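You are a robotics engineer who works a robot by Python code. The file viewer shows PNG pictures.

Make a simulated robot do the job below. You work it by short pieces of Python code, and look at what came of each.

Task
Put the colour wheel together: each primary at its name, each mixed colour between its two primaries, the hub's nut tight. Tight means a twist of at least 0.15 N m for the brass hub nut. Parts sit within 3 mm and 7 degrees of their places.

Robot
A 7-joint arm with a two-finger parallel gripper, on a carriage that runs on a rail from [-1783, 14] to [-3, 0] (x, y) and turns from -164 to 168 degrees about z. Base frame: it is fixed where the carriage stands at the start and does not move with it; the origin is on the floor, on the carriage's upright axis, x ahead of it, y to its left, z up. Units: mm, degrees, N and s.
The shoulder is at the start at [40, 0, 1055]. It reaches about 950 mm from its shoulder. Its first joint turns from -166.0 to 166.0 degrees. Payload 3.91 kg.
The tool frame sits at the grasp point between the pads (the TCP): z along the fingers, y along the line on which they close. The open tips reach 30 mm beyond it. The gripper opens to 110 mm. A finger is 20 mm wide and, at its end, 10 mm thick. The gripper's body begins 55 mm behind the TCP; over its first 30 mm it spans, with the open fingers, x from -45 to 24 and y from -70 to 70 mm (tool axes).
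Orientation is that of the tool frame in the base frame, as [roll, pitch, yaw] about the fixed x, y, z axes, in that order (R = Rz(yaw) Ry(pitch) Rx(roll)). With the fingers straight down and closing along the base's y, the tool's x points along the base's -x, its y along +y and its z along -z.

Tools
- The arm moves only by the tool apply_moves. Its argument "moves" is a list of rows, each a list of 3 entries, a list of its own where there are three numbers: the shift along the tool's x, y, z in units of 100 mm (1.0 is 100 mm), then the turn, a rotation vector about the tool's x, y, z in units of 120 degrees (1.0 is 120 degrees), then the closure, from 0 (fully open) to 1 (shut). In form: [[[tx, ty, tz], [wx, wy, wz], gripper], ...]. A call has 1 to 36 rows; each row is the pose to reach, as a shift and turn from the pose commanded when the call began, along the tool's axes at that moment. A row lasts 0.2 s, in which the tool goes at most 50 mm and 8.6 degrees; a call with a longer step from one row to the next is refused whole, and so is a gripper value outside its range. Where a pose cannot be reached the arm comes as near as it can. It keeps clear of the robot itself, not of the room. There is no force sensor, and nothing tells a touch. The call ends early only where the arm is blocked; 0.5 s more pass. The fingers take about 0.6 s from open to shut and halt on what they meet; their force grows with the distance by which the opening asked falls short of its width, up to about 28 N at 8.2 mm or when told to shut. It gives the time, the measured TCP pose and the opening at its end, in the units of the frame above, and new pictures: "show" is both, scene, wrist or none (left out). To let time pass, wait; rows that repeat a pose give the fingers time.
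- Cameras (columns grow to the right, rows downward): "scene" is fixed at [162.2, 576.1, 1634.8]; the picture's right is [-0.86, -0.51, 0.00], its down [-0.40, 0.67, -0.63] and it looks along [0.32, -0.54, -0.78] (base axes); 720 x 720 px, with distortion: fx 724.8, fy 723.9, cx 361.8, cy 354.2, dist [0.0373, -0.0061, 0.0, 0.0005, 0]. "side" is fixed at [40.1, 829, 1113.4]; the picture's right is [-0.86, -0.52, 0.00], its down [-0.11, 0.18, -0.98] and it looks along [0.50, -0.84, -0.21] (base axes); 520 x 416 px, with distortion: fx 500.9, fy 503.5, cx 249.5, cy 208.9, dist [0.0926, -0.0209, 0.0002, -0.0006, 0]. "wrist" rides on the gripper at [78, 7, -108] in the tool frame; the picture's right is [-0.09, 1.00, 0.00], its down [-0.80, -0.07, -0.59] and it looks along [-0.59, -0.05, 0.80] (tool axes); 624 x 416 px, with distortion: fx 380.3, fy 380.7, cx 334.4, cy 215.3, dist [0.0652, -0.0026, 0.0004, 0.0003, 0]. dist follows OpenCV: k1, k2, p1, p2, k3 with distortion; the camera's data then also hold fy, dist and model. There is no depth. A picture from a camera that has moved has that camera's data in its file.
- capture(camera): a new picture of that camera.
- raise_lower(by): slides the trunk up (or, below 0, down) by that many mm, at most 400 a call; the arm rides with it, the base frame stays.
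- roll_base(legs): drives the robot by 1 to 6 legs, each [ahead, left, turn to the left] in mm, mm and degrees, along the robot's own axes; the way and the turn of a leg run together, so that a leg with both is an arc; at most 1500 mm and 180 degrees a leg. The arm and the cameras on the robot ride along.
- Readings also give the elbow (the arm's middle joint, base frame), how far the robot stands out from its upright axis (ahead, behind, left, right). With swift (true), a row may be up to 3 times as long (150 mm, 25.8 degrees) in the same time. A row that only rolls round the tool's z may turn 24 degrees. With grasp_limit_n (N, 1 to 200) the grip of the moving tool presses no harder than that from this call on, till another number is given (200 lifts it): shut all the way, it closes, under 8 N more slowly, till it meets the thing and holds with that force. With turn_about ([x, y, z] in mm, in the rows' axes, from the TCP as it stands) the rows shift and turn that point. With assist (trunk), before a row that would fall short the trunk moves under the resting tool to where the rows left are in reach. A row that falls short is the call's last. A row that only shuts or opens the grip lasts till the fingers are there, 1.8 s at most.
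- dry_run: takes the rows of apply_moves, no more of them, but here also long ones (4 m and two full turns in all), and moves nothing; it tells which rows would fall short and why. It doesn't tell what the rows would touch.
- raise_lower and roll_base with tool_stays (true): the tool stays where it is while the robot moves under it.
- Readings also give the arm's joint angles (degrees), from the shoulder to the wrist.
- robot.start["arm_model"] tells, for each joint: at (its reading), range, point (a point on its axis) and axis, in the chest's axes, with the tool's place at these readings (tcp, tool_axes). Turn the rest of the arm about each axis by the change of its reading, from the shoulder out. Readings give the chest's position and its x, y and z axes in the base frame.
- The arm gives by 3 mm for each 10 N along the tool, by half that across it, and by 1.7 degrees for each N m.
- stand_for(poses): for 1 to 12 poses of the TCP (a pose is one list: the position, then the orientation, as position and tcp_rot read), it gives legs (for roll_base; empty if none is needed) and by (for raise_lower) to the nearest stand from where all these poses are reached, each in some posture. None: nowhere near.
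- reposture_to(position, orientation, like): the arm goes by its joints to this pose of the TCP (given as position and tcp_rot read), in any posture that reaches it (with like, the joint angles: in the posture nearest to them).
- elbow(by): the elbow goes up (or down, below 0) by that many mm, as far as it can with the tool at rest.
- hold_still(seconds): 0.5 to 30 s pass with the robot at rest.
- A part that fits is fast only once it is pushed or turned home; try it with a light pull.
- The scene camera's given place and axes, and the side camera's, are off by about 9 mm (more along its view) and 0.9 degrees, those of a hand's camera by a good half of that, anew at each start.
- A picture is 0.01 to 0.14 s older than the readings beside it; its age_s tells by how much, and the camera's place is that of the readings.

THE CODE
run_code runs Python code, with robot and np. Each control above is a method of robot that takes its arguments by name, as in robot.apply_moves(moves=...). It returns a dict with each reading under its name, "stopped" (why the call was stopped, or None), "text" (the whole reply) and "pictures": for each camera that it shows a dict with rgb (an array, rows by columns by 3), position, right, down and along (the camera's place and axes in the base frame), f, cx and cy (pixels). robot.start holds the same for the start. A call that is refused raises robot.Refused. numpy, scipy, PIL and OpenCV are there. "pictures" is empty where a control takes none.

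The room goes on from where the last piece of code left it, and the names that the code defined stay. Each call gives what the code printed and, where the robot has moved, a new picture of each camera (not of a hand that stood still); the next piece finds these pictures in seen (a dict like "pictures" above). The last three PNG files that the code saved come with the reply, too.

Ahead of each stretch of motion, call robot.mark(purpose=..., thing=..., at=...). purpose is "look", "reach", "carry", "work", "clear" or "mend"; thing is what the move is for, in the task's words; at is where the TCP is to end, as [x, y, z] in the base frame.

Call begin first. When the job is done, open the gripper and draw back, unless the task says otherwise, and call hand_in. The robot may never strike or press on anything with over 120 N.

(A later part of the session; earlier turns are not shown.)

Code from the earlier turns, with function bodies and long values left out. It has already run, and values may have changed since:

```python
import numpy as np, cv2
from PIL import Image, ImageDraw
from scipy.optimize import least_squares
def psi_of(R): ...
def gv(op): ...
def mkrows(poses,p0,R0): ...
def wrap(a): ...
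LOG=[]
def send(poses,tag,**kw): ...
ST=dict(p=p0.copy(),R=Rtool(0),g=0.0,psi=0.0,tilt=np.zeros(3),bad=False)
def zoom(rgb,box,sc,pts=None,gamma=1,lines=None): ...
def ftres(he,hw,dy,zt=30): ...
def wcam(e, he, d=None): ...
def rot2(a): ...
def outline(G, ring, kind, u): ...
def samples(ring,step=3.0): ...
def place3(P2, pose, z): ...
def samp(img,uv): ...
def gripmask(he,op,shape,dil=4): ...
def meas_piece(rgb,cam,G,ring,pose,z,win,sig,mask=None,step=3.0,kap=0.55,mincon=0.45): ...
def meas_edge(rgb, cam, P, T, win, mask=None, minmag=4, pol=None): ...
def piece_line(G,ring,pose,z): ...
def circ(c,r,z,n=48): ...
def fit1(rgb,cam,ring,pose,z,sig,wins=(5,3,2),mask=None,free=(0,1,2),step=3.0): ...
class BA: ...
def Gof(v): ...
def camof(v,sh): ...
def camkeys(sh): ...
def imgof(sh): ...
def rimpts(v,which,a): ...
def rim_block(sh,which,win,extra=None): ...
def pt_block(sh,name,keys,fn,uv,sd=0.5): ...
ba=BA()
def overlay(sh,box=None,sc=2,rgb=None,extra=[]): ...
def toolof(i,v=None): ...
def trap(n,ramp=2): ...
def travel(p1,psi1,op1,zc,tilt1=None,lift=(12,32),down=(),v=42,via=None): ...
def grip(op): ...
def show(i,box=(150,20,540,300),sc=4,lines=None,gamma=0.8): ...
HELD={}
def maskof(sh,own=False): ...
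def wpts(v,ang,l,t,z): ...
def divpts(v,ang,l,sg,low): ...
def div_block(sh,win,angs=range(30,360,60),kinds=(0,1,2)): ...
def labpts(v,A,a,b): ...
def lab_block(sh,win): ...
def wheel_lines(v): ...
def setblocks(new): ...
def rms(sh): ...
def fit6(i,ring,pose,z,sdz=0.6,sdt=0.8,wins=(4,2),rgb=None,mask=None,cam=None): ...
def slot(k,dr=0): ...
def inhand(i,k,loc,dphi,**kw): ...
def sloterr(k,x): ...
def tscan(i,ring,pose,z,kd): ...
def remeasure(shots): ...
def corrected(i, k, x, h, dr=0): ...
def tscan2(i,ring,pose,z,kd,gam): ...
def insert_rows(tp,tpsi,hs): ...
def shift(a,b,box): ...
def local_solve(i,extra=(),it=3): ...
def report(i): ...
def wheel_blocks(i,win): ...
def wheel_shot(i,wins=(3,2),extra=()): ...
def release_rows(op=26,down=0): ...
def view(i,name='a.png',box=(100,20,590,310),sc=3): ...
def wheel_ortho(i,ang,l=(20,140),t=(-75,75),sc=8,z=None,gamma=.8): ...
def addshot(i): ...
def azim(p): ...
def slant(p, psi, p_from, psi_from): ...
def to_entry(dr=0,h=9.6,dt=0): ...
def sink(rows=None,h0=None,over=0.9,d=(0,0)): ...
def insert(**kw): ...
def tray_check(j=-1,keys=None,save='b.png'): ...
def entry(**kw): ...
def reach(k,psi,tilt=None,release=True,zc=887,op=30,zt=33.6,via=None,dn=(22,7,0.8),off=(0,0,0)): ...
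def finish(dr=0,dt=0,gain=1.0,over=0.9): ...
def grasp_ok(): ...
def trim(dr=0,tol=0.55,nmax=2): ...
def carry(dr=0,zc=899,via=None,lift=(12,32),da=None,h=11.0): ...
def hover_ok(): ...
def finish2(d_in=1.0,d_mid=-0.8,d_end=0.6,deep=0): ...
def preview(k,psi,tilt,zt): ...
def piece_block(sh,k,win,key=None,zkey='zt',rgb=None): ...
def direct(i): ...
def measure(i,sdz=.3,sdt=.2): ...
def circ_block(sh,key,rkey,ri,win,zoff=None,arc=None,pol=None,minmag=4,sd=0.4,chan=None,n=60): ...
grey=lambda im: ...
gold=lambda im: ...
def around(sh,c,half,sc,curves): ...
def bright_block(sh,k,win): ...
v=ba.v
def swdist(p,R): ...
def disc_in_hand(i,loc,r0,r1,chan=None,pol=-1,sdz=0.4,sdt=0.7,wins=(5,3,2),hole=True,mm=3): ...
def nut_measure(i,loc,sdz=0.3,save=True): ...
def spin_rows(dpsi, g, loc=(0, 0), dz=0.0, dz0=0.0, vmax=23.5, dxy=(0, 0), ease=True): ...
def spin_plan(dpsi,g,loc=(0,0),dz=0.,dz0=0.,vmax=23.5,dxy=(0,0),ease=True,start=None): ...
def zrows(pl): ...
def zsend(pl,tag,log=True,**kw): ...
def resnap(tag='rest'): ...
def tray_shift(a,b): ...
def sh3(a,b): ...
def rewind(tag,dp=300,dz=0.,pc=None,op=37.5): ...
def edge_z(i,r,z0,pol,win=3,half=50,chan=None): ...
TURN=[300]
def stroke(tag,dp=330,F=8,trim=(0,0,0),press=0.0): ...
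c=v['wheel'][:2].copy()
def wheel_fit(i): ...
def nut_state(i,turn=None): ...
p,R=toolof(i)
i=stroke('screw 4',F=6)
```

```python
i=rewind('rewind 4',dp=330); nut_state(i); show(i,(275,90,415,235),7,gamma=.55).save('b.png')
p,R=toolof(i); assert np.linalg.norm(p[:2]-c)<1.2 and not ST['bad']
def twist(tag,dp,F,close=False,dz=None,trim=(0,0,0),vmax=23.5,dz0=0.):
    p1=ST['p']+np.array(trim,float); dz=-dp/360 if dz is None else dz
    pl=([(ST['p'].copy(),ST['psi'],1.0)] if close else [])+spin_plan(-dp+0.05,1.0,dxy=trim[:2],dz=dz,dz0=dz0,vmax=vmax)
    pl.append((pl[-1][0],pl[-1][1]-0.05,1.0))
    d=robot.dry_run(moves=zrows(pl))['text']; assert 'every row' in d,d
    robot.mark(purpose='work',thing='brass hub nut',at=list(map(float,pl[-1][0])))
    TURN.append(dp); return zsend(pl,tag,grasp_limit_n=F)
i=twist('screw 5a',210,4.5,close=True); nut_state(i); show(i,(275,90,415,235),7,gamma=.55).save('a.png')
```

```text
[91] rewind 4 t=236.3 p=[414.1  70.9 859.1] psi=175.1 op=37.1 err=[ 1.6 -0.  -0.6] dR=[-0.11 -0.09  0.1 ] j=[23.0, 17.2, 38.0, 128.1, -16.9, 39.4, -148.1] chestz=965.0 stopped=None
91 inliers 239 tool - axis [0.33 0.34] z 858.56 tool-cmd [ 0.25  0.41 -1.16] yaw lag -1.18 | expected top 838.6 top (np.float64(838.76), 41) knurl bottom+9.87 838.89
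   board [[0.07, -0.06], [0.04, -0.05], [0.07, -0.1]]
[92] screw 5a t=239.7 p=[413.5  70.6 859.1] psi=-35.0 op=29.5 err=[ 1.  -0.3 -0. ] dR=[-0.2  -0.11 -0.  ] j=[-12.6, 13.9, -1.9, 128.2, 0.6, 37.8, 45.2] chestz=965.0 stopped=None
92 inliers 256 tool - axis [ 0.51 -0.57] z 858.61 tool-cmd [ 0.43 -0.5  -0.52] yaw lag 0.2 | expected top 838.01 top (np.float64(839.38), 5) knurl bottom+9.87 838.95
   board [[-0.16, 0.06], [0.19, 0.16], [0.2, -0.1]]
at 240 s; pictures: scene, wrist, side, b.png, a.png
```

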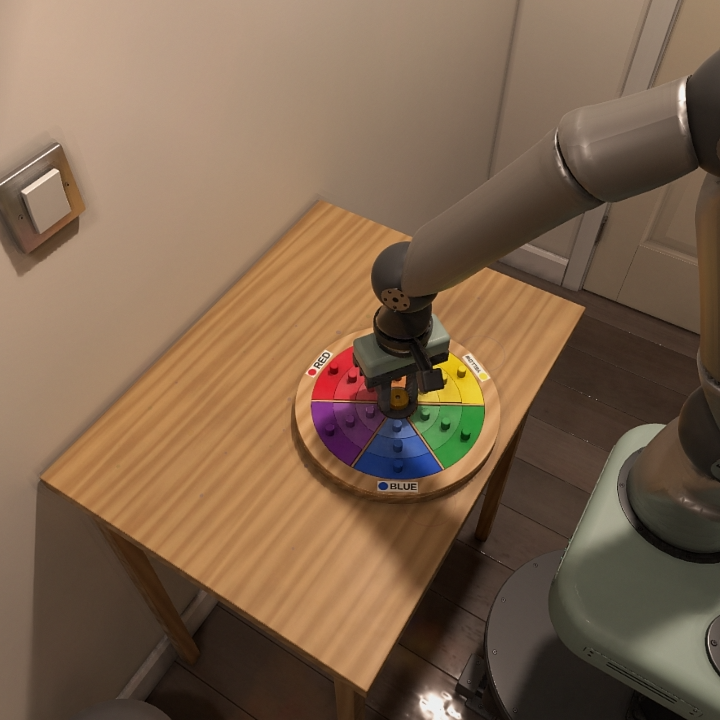

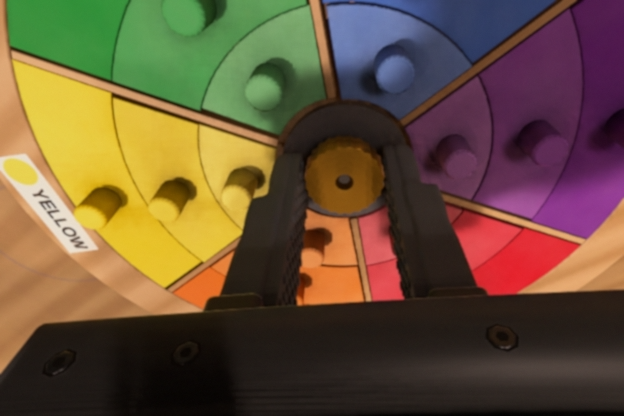

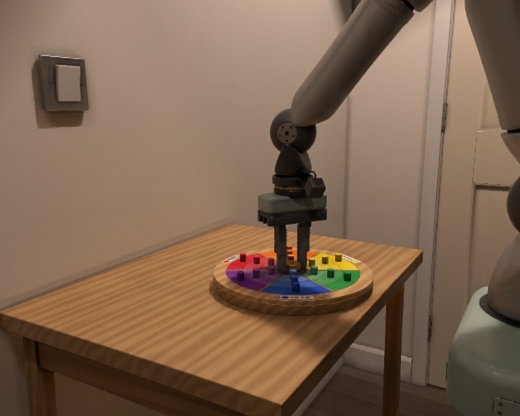

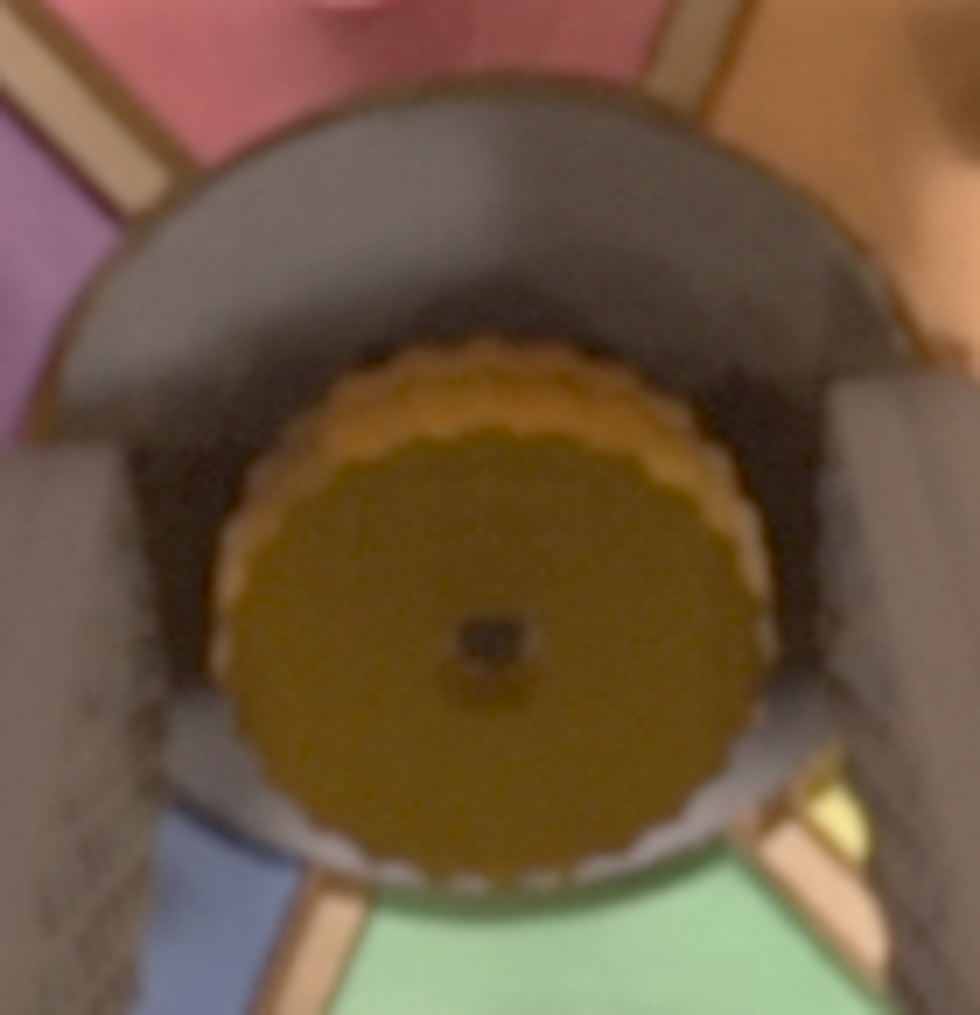

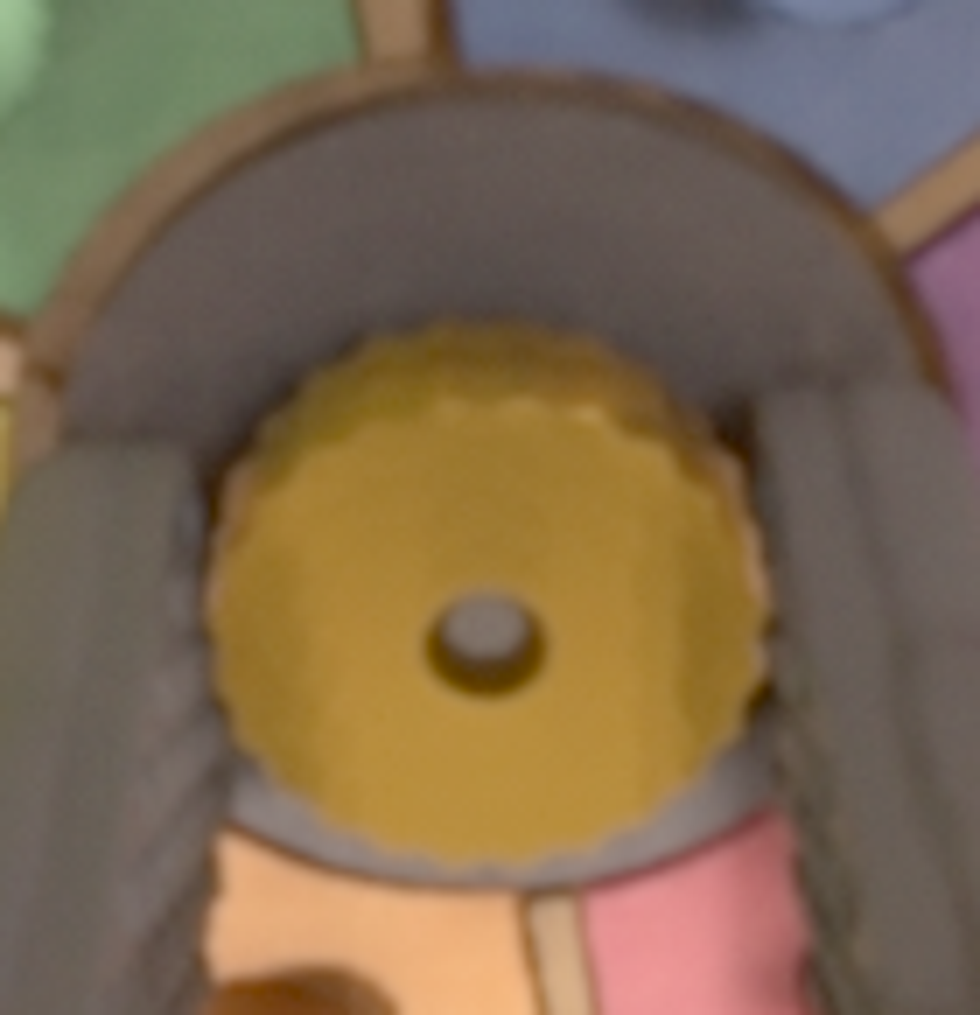

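```python
def nut_ring(i,z0,r=14.5,arcs=((-180,180),),win=2.5,chan=None,pol=None,n=144):
    cam=camof(ba.v,i); a0=np.arctan2(*(cam.pos[:2]-c)[::-1]); rel=np.linspace(-180,180,n,endpoint=False)
    rel=rel[np.any([(rel>=lo)&(rel<=hi) for lo,hi in arcs],0)]; a=a0+np.radians(rel)
    Nn=np.c_[np.cos(a),np.sin(a),0*a]; T=np.cross([0,0,1.],Nn); x=np.array([z0,0,0.]); lat=np.array([-np.sin(a0),np.cos(a0),0])
    P=lambda x:np.r_[c,x[0]]+(r+x[1])*Nn+x[2]*lat
    im=imgof(i).astype(np.float32); im=im if chan is None else np.repeat(chan(im)[...,None],3,2)
    for w in (win,2):
        uv=cam.proj(P(x)); t=cam.proj(P(x)+.1*T)-uv; sg=None if pol is None else pol*np.sign(np.sum(np.c_[t[:,1],-t[:,0]]*(cam.proj(P(x)+.1*Nn)-uv),1))
        m=meas_edge(im,cam,P(x),T,w,None,minmag=2,pol=sg); j=m[:,0].astype(int)
        o=least_squares(lambda q:np.r_[np.sum((cam.proj(P(q)[j])-m[:,1:3])*m[:,3:5],1),q[1]/0.5],x,loss='soft_l1',f_scale=.7); x=o.x
    return x,a[j],o.fun[:-1]
def phase(i,z0,N,**kw):
    x,a,res=nut_ring(i,z0,**kw); z=np.mean((res-res.mean())*np.exp(1j*N*a)); return x,abs(z),np.degrees(np.angle(z))/N
for j,z0 in ((91,838.8),(92,838.4)):
    x,a,res=nut_ring(j,z0,arcs=((-60,60),(-180,-125),(125,180)))
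    print(j,'outline z,dr,lat',x.round(2),len(a),'teeth',[(N,round(abs(np.mean((res-res.mean())*np.exp(1j*N*a))),2)) for N in (20,22,24,25,26,28,30,32,36)])
print('hole',nut_ring(92,838.4,r=3.13,pol=1,chan=gold,n=36)[0].round(2),'stud tip',nut_ring(92,835.4,r=2.0,pol=-1,chan=grey,n=36)[0].round(2))
print('washer far edge',[nut_ring(j,825,r=25.3,arcs=((-40,40),(-180,-150),(150,180)))[0].round(2) for j in (91,92)])
cam=camof(v,92)
show(92,(290,125,400,230),11,gamma=.6,lines=[cam.proj(circ(c,14.5,838.4)),cam.proj(circ(c,3.13,838.4)),cam.proj(circ(c,2,835.4)),cam.proj(circ(c,25.3,825))]).save('a.png')
sc_=camof(v,'side'); u=sc_.proj(np.r_[c,832]).round().astype(int)
S=np.mean([robot.capture(camera='side')['pictures']['side']['rgb'].astype(float) for _ in range(4)],0).astype(np.uint8)
zoom(S,(u[0]-28,u[1]-18,u[0]+28,u[1]+18),22,gamma=.6).save('b.png')
```

```text
91 outline z,dr,lat [ 8.3818e+02 -2.3000e-01 -2.0000e-02] 94 teeth [(20, np.float64(0.05)), (22, np.float64(0.09)), (24, np.float64(0.19)), (25, np.float64(0.05)), (26, np.float64(0.07)), (28, np.float64(0.05)), (30, np.float64(0.0)), (32, np.float64(0.02)), (36, np.float64(0.03))]
92 outline z,dr,lat [ 8.3783e+02  6.0000e-02 -1.0000e-02] 93 teeth [(20, np.float64(0.04)), (22, np.float64(0.09)), (24, np.float64(0.19)), (25, np.float64(0.08)), (26, np.float64(0.08)), (28, np.float64(0.04)), (30, np.float64(0.02)), (32, np.float64(0.02)), (36, np.float64(0.01))]
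hole [ 8.3777e+02 -2.7000e-01  4.0000e-02] stud tip [8.3567e+02 8.0000e-02 7.0000e-02]
washer far edge [array([8.2378e+02, 3.0000e-01, 1.5000e-01]), array([8.2611e+02, 4.7000e-01, 6.9000e-01])]
at 240 s; pictures: a.png, b.png
```

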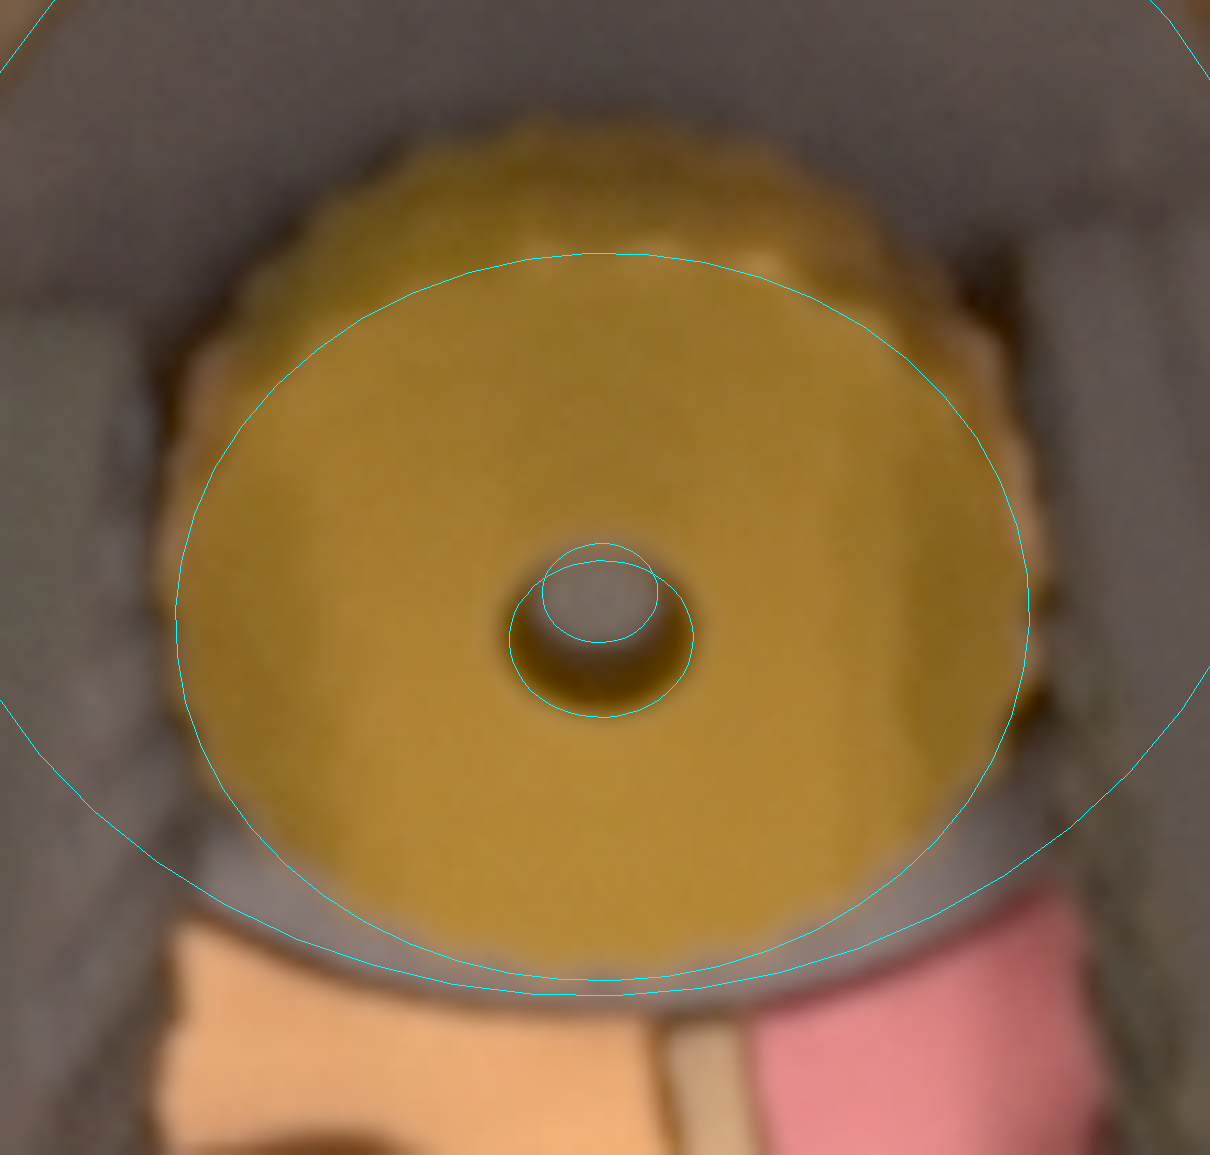

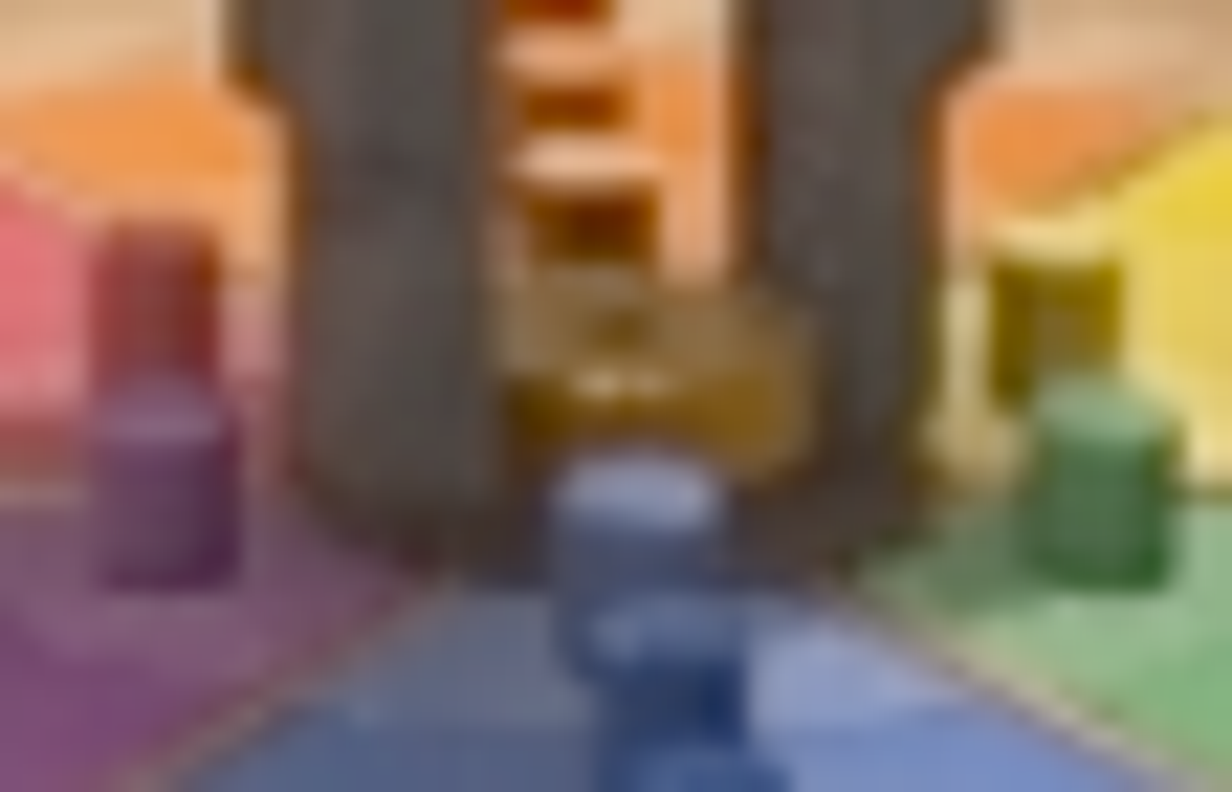

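```python
AR=((-60,60),(-180,-125),(125,180))
def nutph(j,z0=837.9):
    x,amp,ph=phase(j,z0,24,arcs=AR); return round(x[0],2),round(amp,2),round(ph,1)
print('phase',91,nutph(91,838.3),92,nutph(92))
def board_turn(a,b):
    cam=camof(v,'scene'); S=sh3(a,b)[:3]; A=[];B=[]
    for u,s in zip(((398,486),(477,367),(319,363)),S):
        P=cam.onz(np.array(u,float),825)[:2]; d=cam.onz(np.array(u,float)+s,825)[:2]-P; r=P-c
        A+=[[1,0,-r[1]],[0,1,r[0]]]; B+=list(d)
    x=np.linalg.lstsq(np.array(A),np.array(B),rcond=None)[0]; return np.r_[x[:2],np.degrees(x[2])].round(2)
print('board',board_turn(74,91),board_turn(74,92))
i=twist('tighten 1',20,14,close=True,dz=-0.1,dz0=-1.8,vmax=8,trim=(-0.2,0.25,0)); nut_state(i); print('phase',nutph(i)); print('board',board_turn(92,i))
show(i,(275,90,415,235),7,gamma=.55).save('a.png')
```

```text
phase 91 (np.float64(838.18), np.float64(0.19), np.float64(5.5)) 92 (np.float64(837.83), np.float64(0.19), np.float64(-1.3))
board [-0.06 -0.58 -0.05] [-0.29 -0.54 -0.11]
[93] tighten 1 t=241.2 p=[411.8  70.3 858.7] psi=-54.8 op=27.6 err=[-0.5 -0.9  1.5] dR=[ 0.09 -0.3   0.2 ] j=[-15.8, 14.0, -5.5, 128.4, 2.1, 37.5, 63.8] chestz=965.0 stopped=None
93 inliers 225 tool - axis [-0.01 -0.36] z 857.49 tool-cmd [ 0.11 -0.55  0.25] yaw lag 0.41 | expected top 837.96 top (np.float64(840.74), 24) knurl bottom+9.87 839.16
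   board [[-0.15, 0.06], [0.16, 0.14], [0.2, -0.11]]
phase (np.float64(837.92), np.float64(0.21), np.float64(-1.6))
board [ 0.02 -0.01  0.01]
at 241 s; pictures: scene, wrist, side, a.png
```

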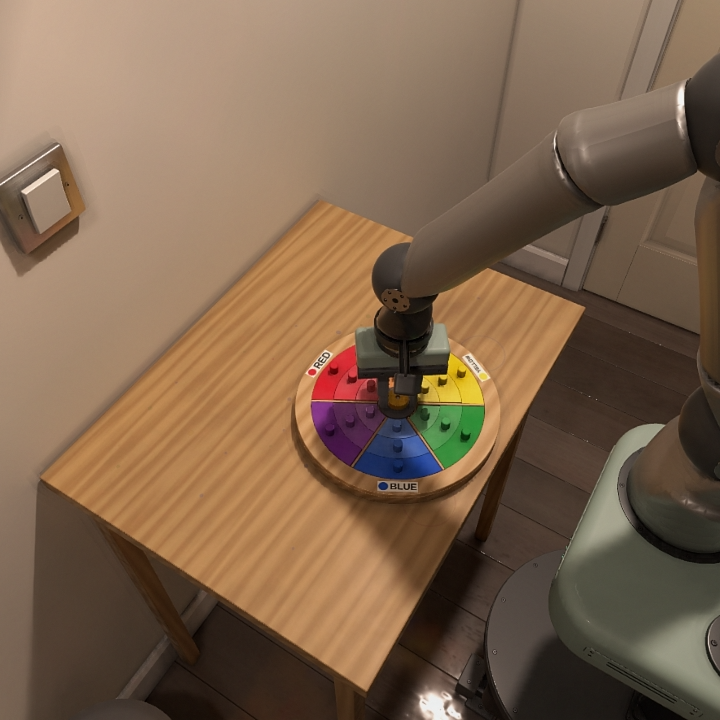

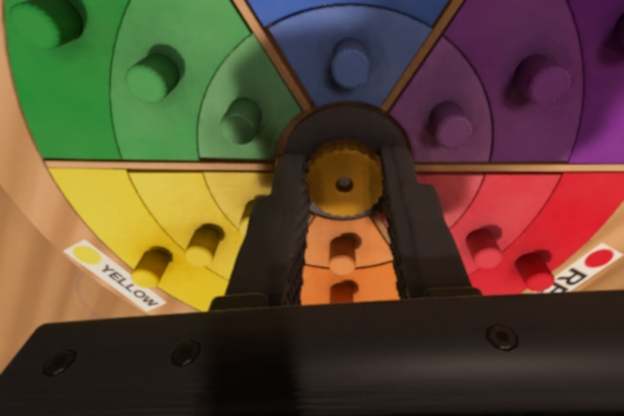

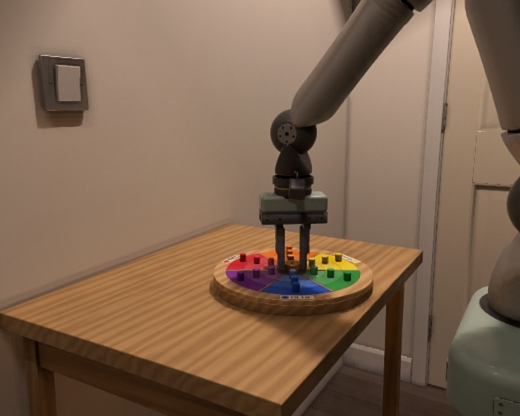

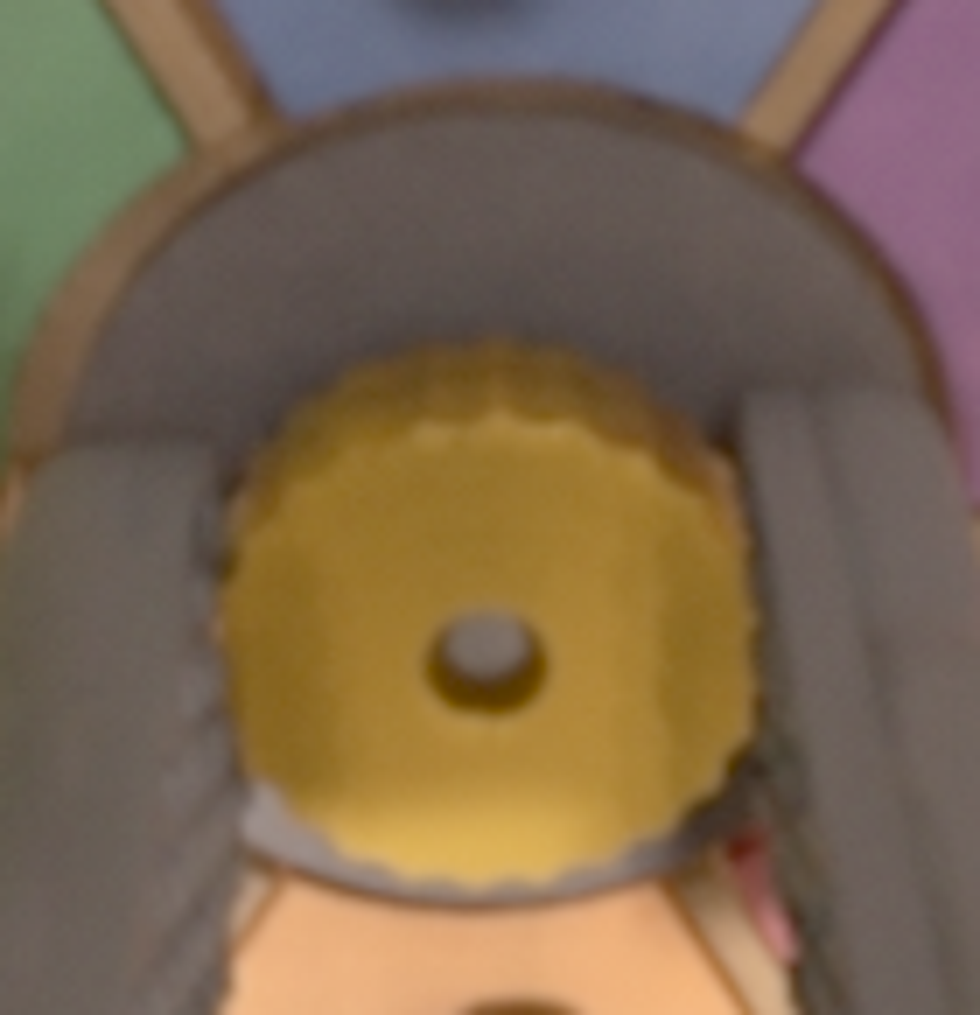

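```python
i0=i
i=twist('tighten 2',7,20,close=True,dz=0.0,vmax=3.5); nut_state(i); print('phase',nutph(i)); print('board',board_turn(i0,i))
show(i,(275,90,415,235),7,gamma=.55).save('a.png')
```

```text
[94] tighten 2 t=242.5 p=[411.8  70.4 858.7] psi=-61.4 op=27.5 err=[-0.5 -0.8  1.5] dR=[-0.08 -0.27  0.6 ] j=[-17.0, 14.1, -6.7, 128.3, 2.5, 37.5, 70.0] chestz=965.1 stopped=None
94 inliers 221 tool - axis [-0.02 -0.29] z 857.43 tool-cmd [ 0.1  -0.48  0.19] yaw lag 1.02 | expected top 837.94 top (np.float64(840.9), 31) knurl bottom+9.87 839.05
   board [[-0.16, 0.06], [0.19, 0.16], [0.21, -0.1]]
phase (np.float64(837.97), np.float64(0.22), np.float64(7.4))
board [-0.01  0.   -0.01]
at 243 s; pictures: scene, wrist, side, a.png
```

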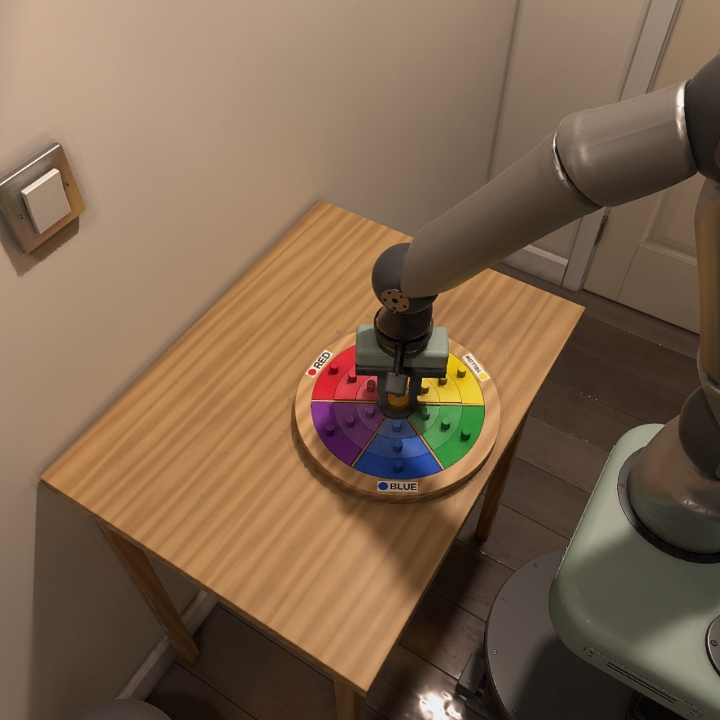

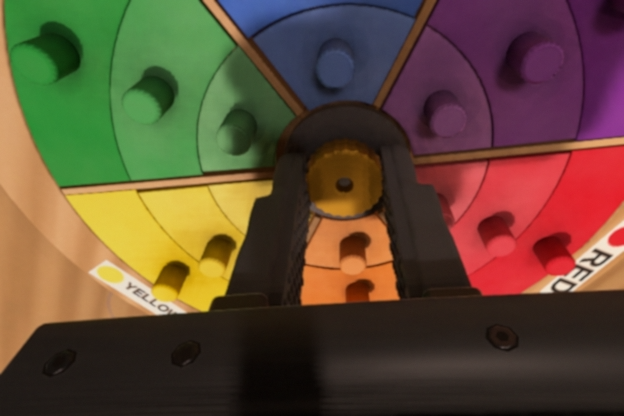

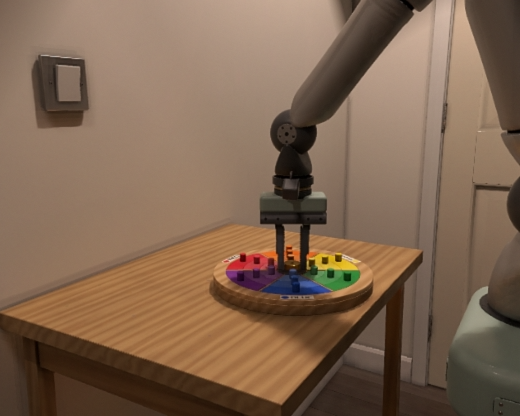

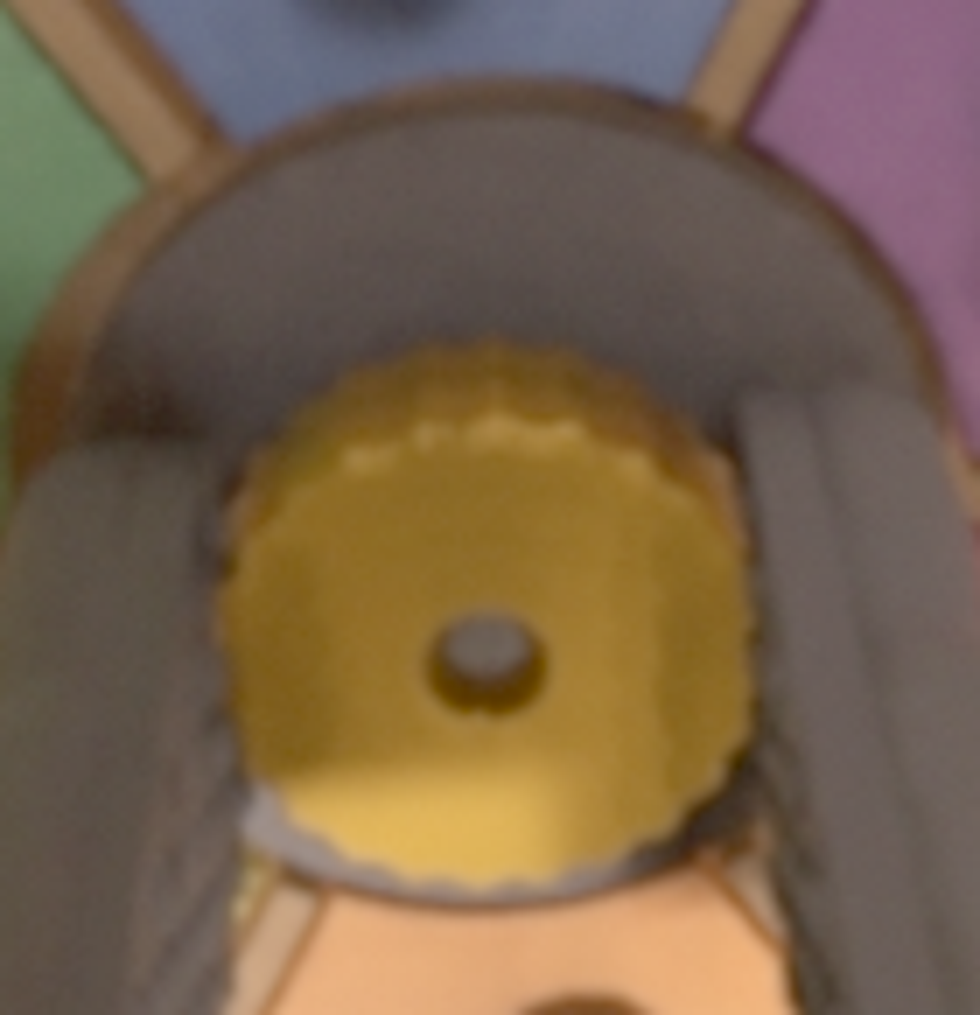

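```python
i0=i
robot.mark(purpose='clear',thing='brass hub nut',at=list(map(float,ST['p'])))
i=zsend([(ST['p'].copy(),ST['psi'],gv(38))],'nut let go',grasp_limit_n=200); nut_state(i); print('phase',nutph(i)); print('board',board_turn(i0,i))
print('yaw held',psi_of(toolof(i0)[1]).round(2),'released',psi_of(toolof(i)[1]).round(2),'commanded',ST['psi'],'readings',psi_of(LOG[i0]['R']).round(2),psi_of(LOG[i]['R']).round(2))
show(i,(275,90,415,235),7,gamma=.55).save('a.png')
```

```text
[95] nut let go t=243.1 p=[413.5  71.3 855.3] psi=-62.2 op=38.6 err=[ 1.2  0.1 -1.9] dR=[-0.17 -0.32 -0.2 ] j=[-17.1, 14.2, -6.8, 128.4, 2.5, 37.4, 70.6] chestz=965.0 stopped=None
95 inliers 230 tool - axis [-0.01 -0.29] z 856.21 tool-cmd [ 0.11 -0.47 -1.02] yaw lag 0.1 | expected top 837.94 top (np.float64(840.48), 16) knurl bottom+9.87 839.29
   board [[-0.16, 0.05], [0.19, 0.17], [0.2, -0.11]]
phase (np.float64(837.96), np.float64(0.29), np.float64(7.2))
board [0. 0. 0.]
yaw held -60.98 released -61.9 commanded -61.999999999999986 readings -61.4 -62.2
at 243 s; pictures: scene, wrist, side, a.png
```

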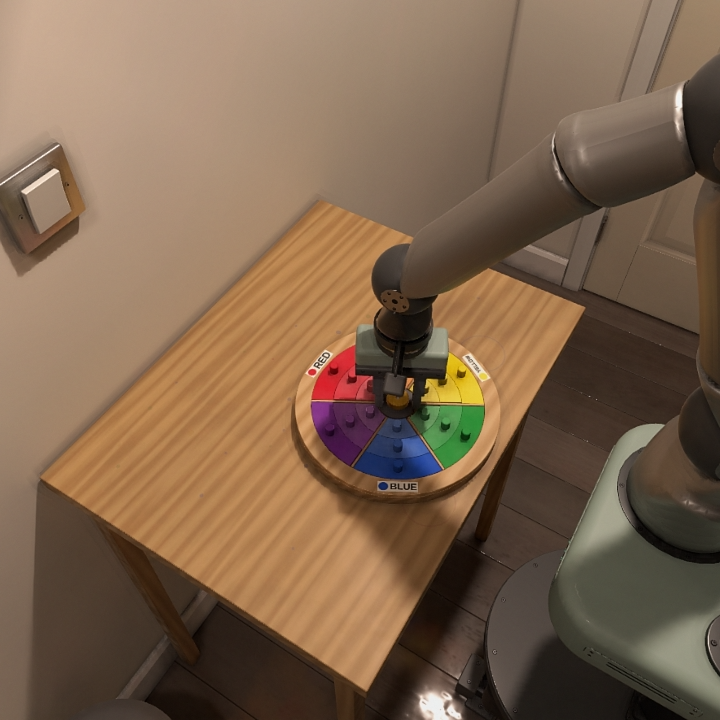

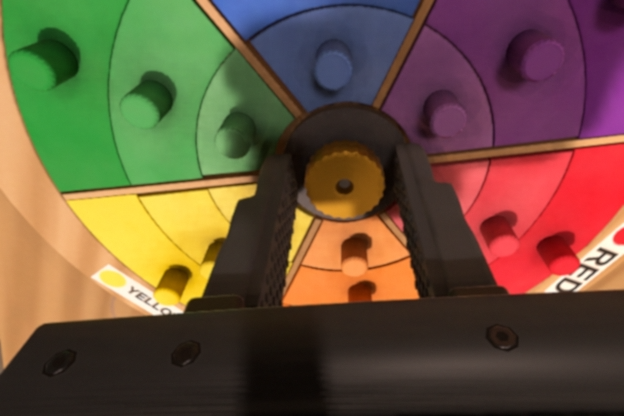

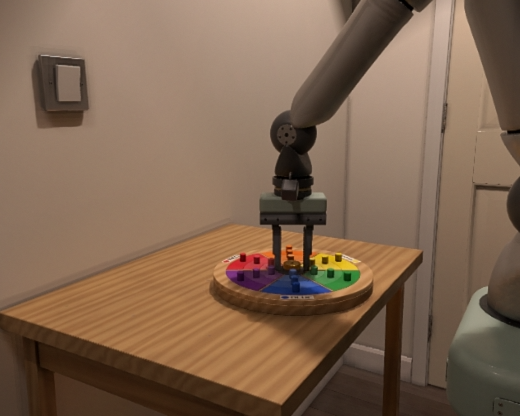

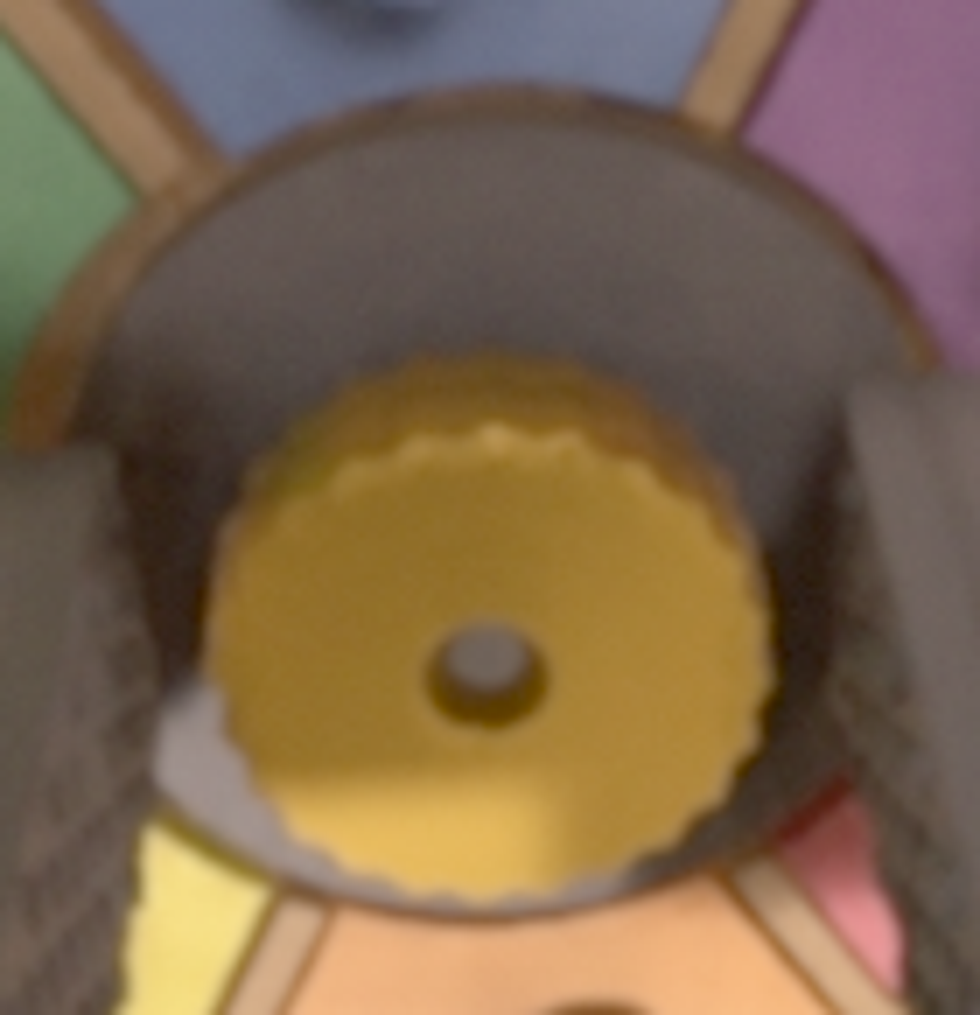

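```python
p0=ST['p'].copy(); R=ST['R']
way=[((0,0,14),38),((0,0,38),40),((-6,-3,70),58),((-18,-9,104),78),((-34,-17,134),98),((-46,-23,152),110),((-50,-25,158),110),((-50.2,-25.1,158.3),110)]
ps=[(p0+np.array(d),R,gv(op)) for d,op in way]
d=robot.dry_run(moves=mkrows(ps,ST['p'],ST['R']))['text']; assert 'every row' in d,d
robot.mark(purpose='clear',thing='colour wheel',at=list(map(float,ps[-1][0])))
send(ps,'drawn back'); i=len(LOG)-1; addshot(i)
print('board since before the nut',board_turn(74,i))
tray_check(); Image.fromarray(imgof(i)).resize((1560,1040),Image.BICUBIC).save('a.png')
```

```text
[96] drawn back t=244.9 p=[ 360.1   47.5 1015.9] psi=-62.1 op=110.3 err=[-2.   1.4  0.4] dR=[ 0.27 -0.08 -0.1 ] j=[-16.5, -8.0, -7.8, 124.2, -0.9, 63.7, 71.4] chestz=965.0 stopped=None
board since before the nut [-0.29 -0.56 -0.11]
at 245 s; pictures: scene, wrist, side, b.png, a.png
```

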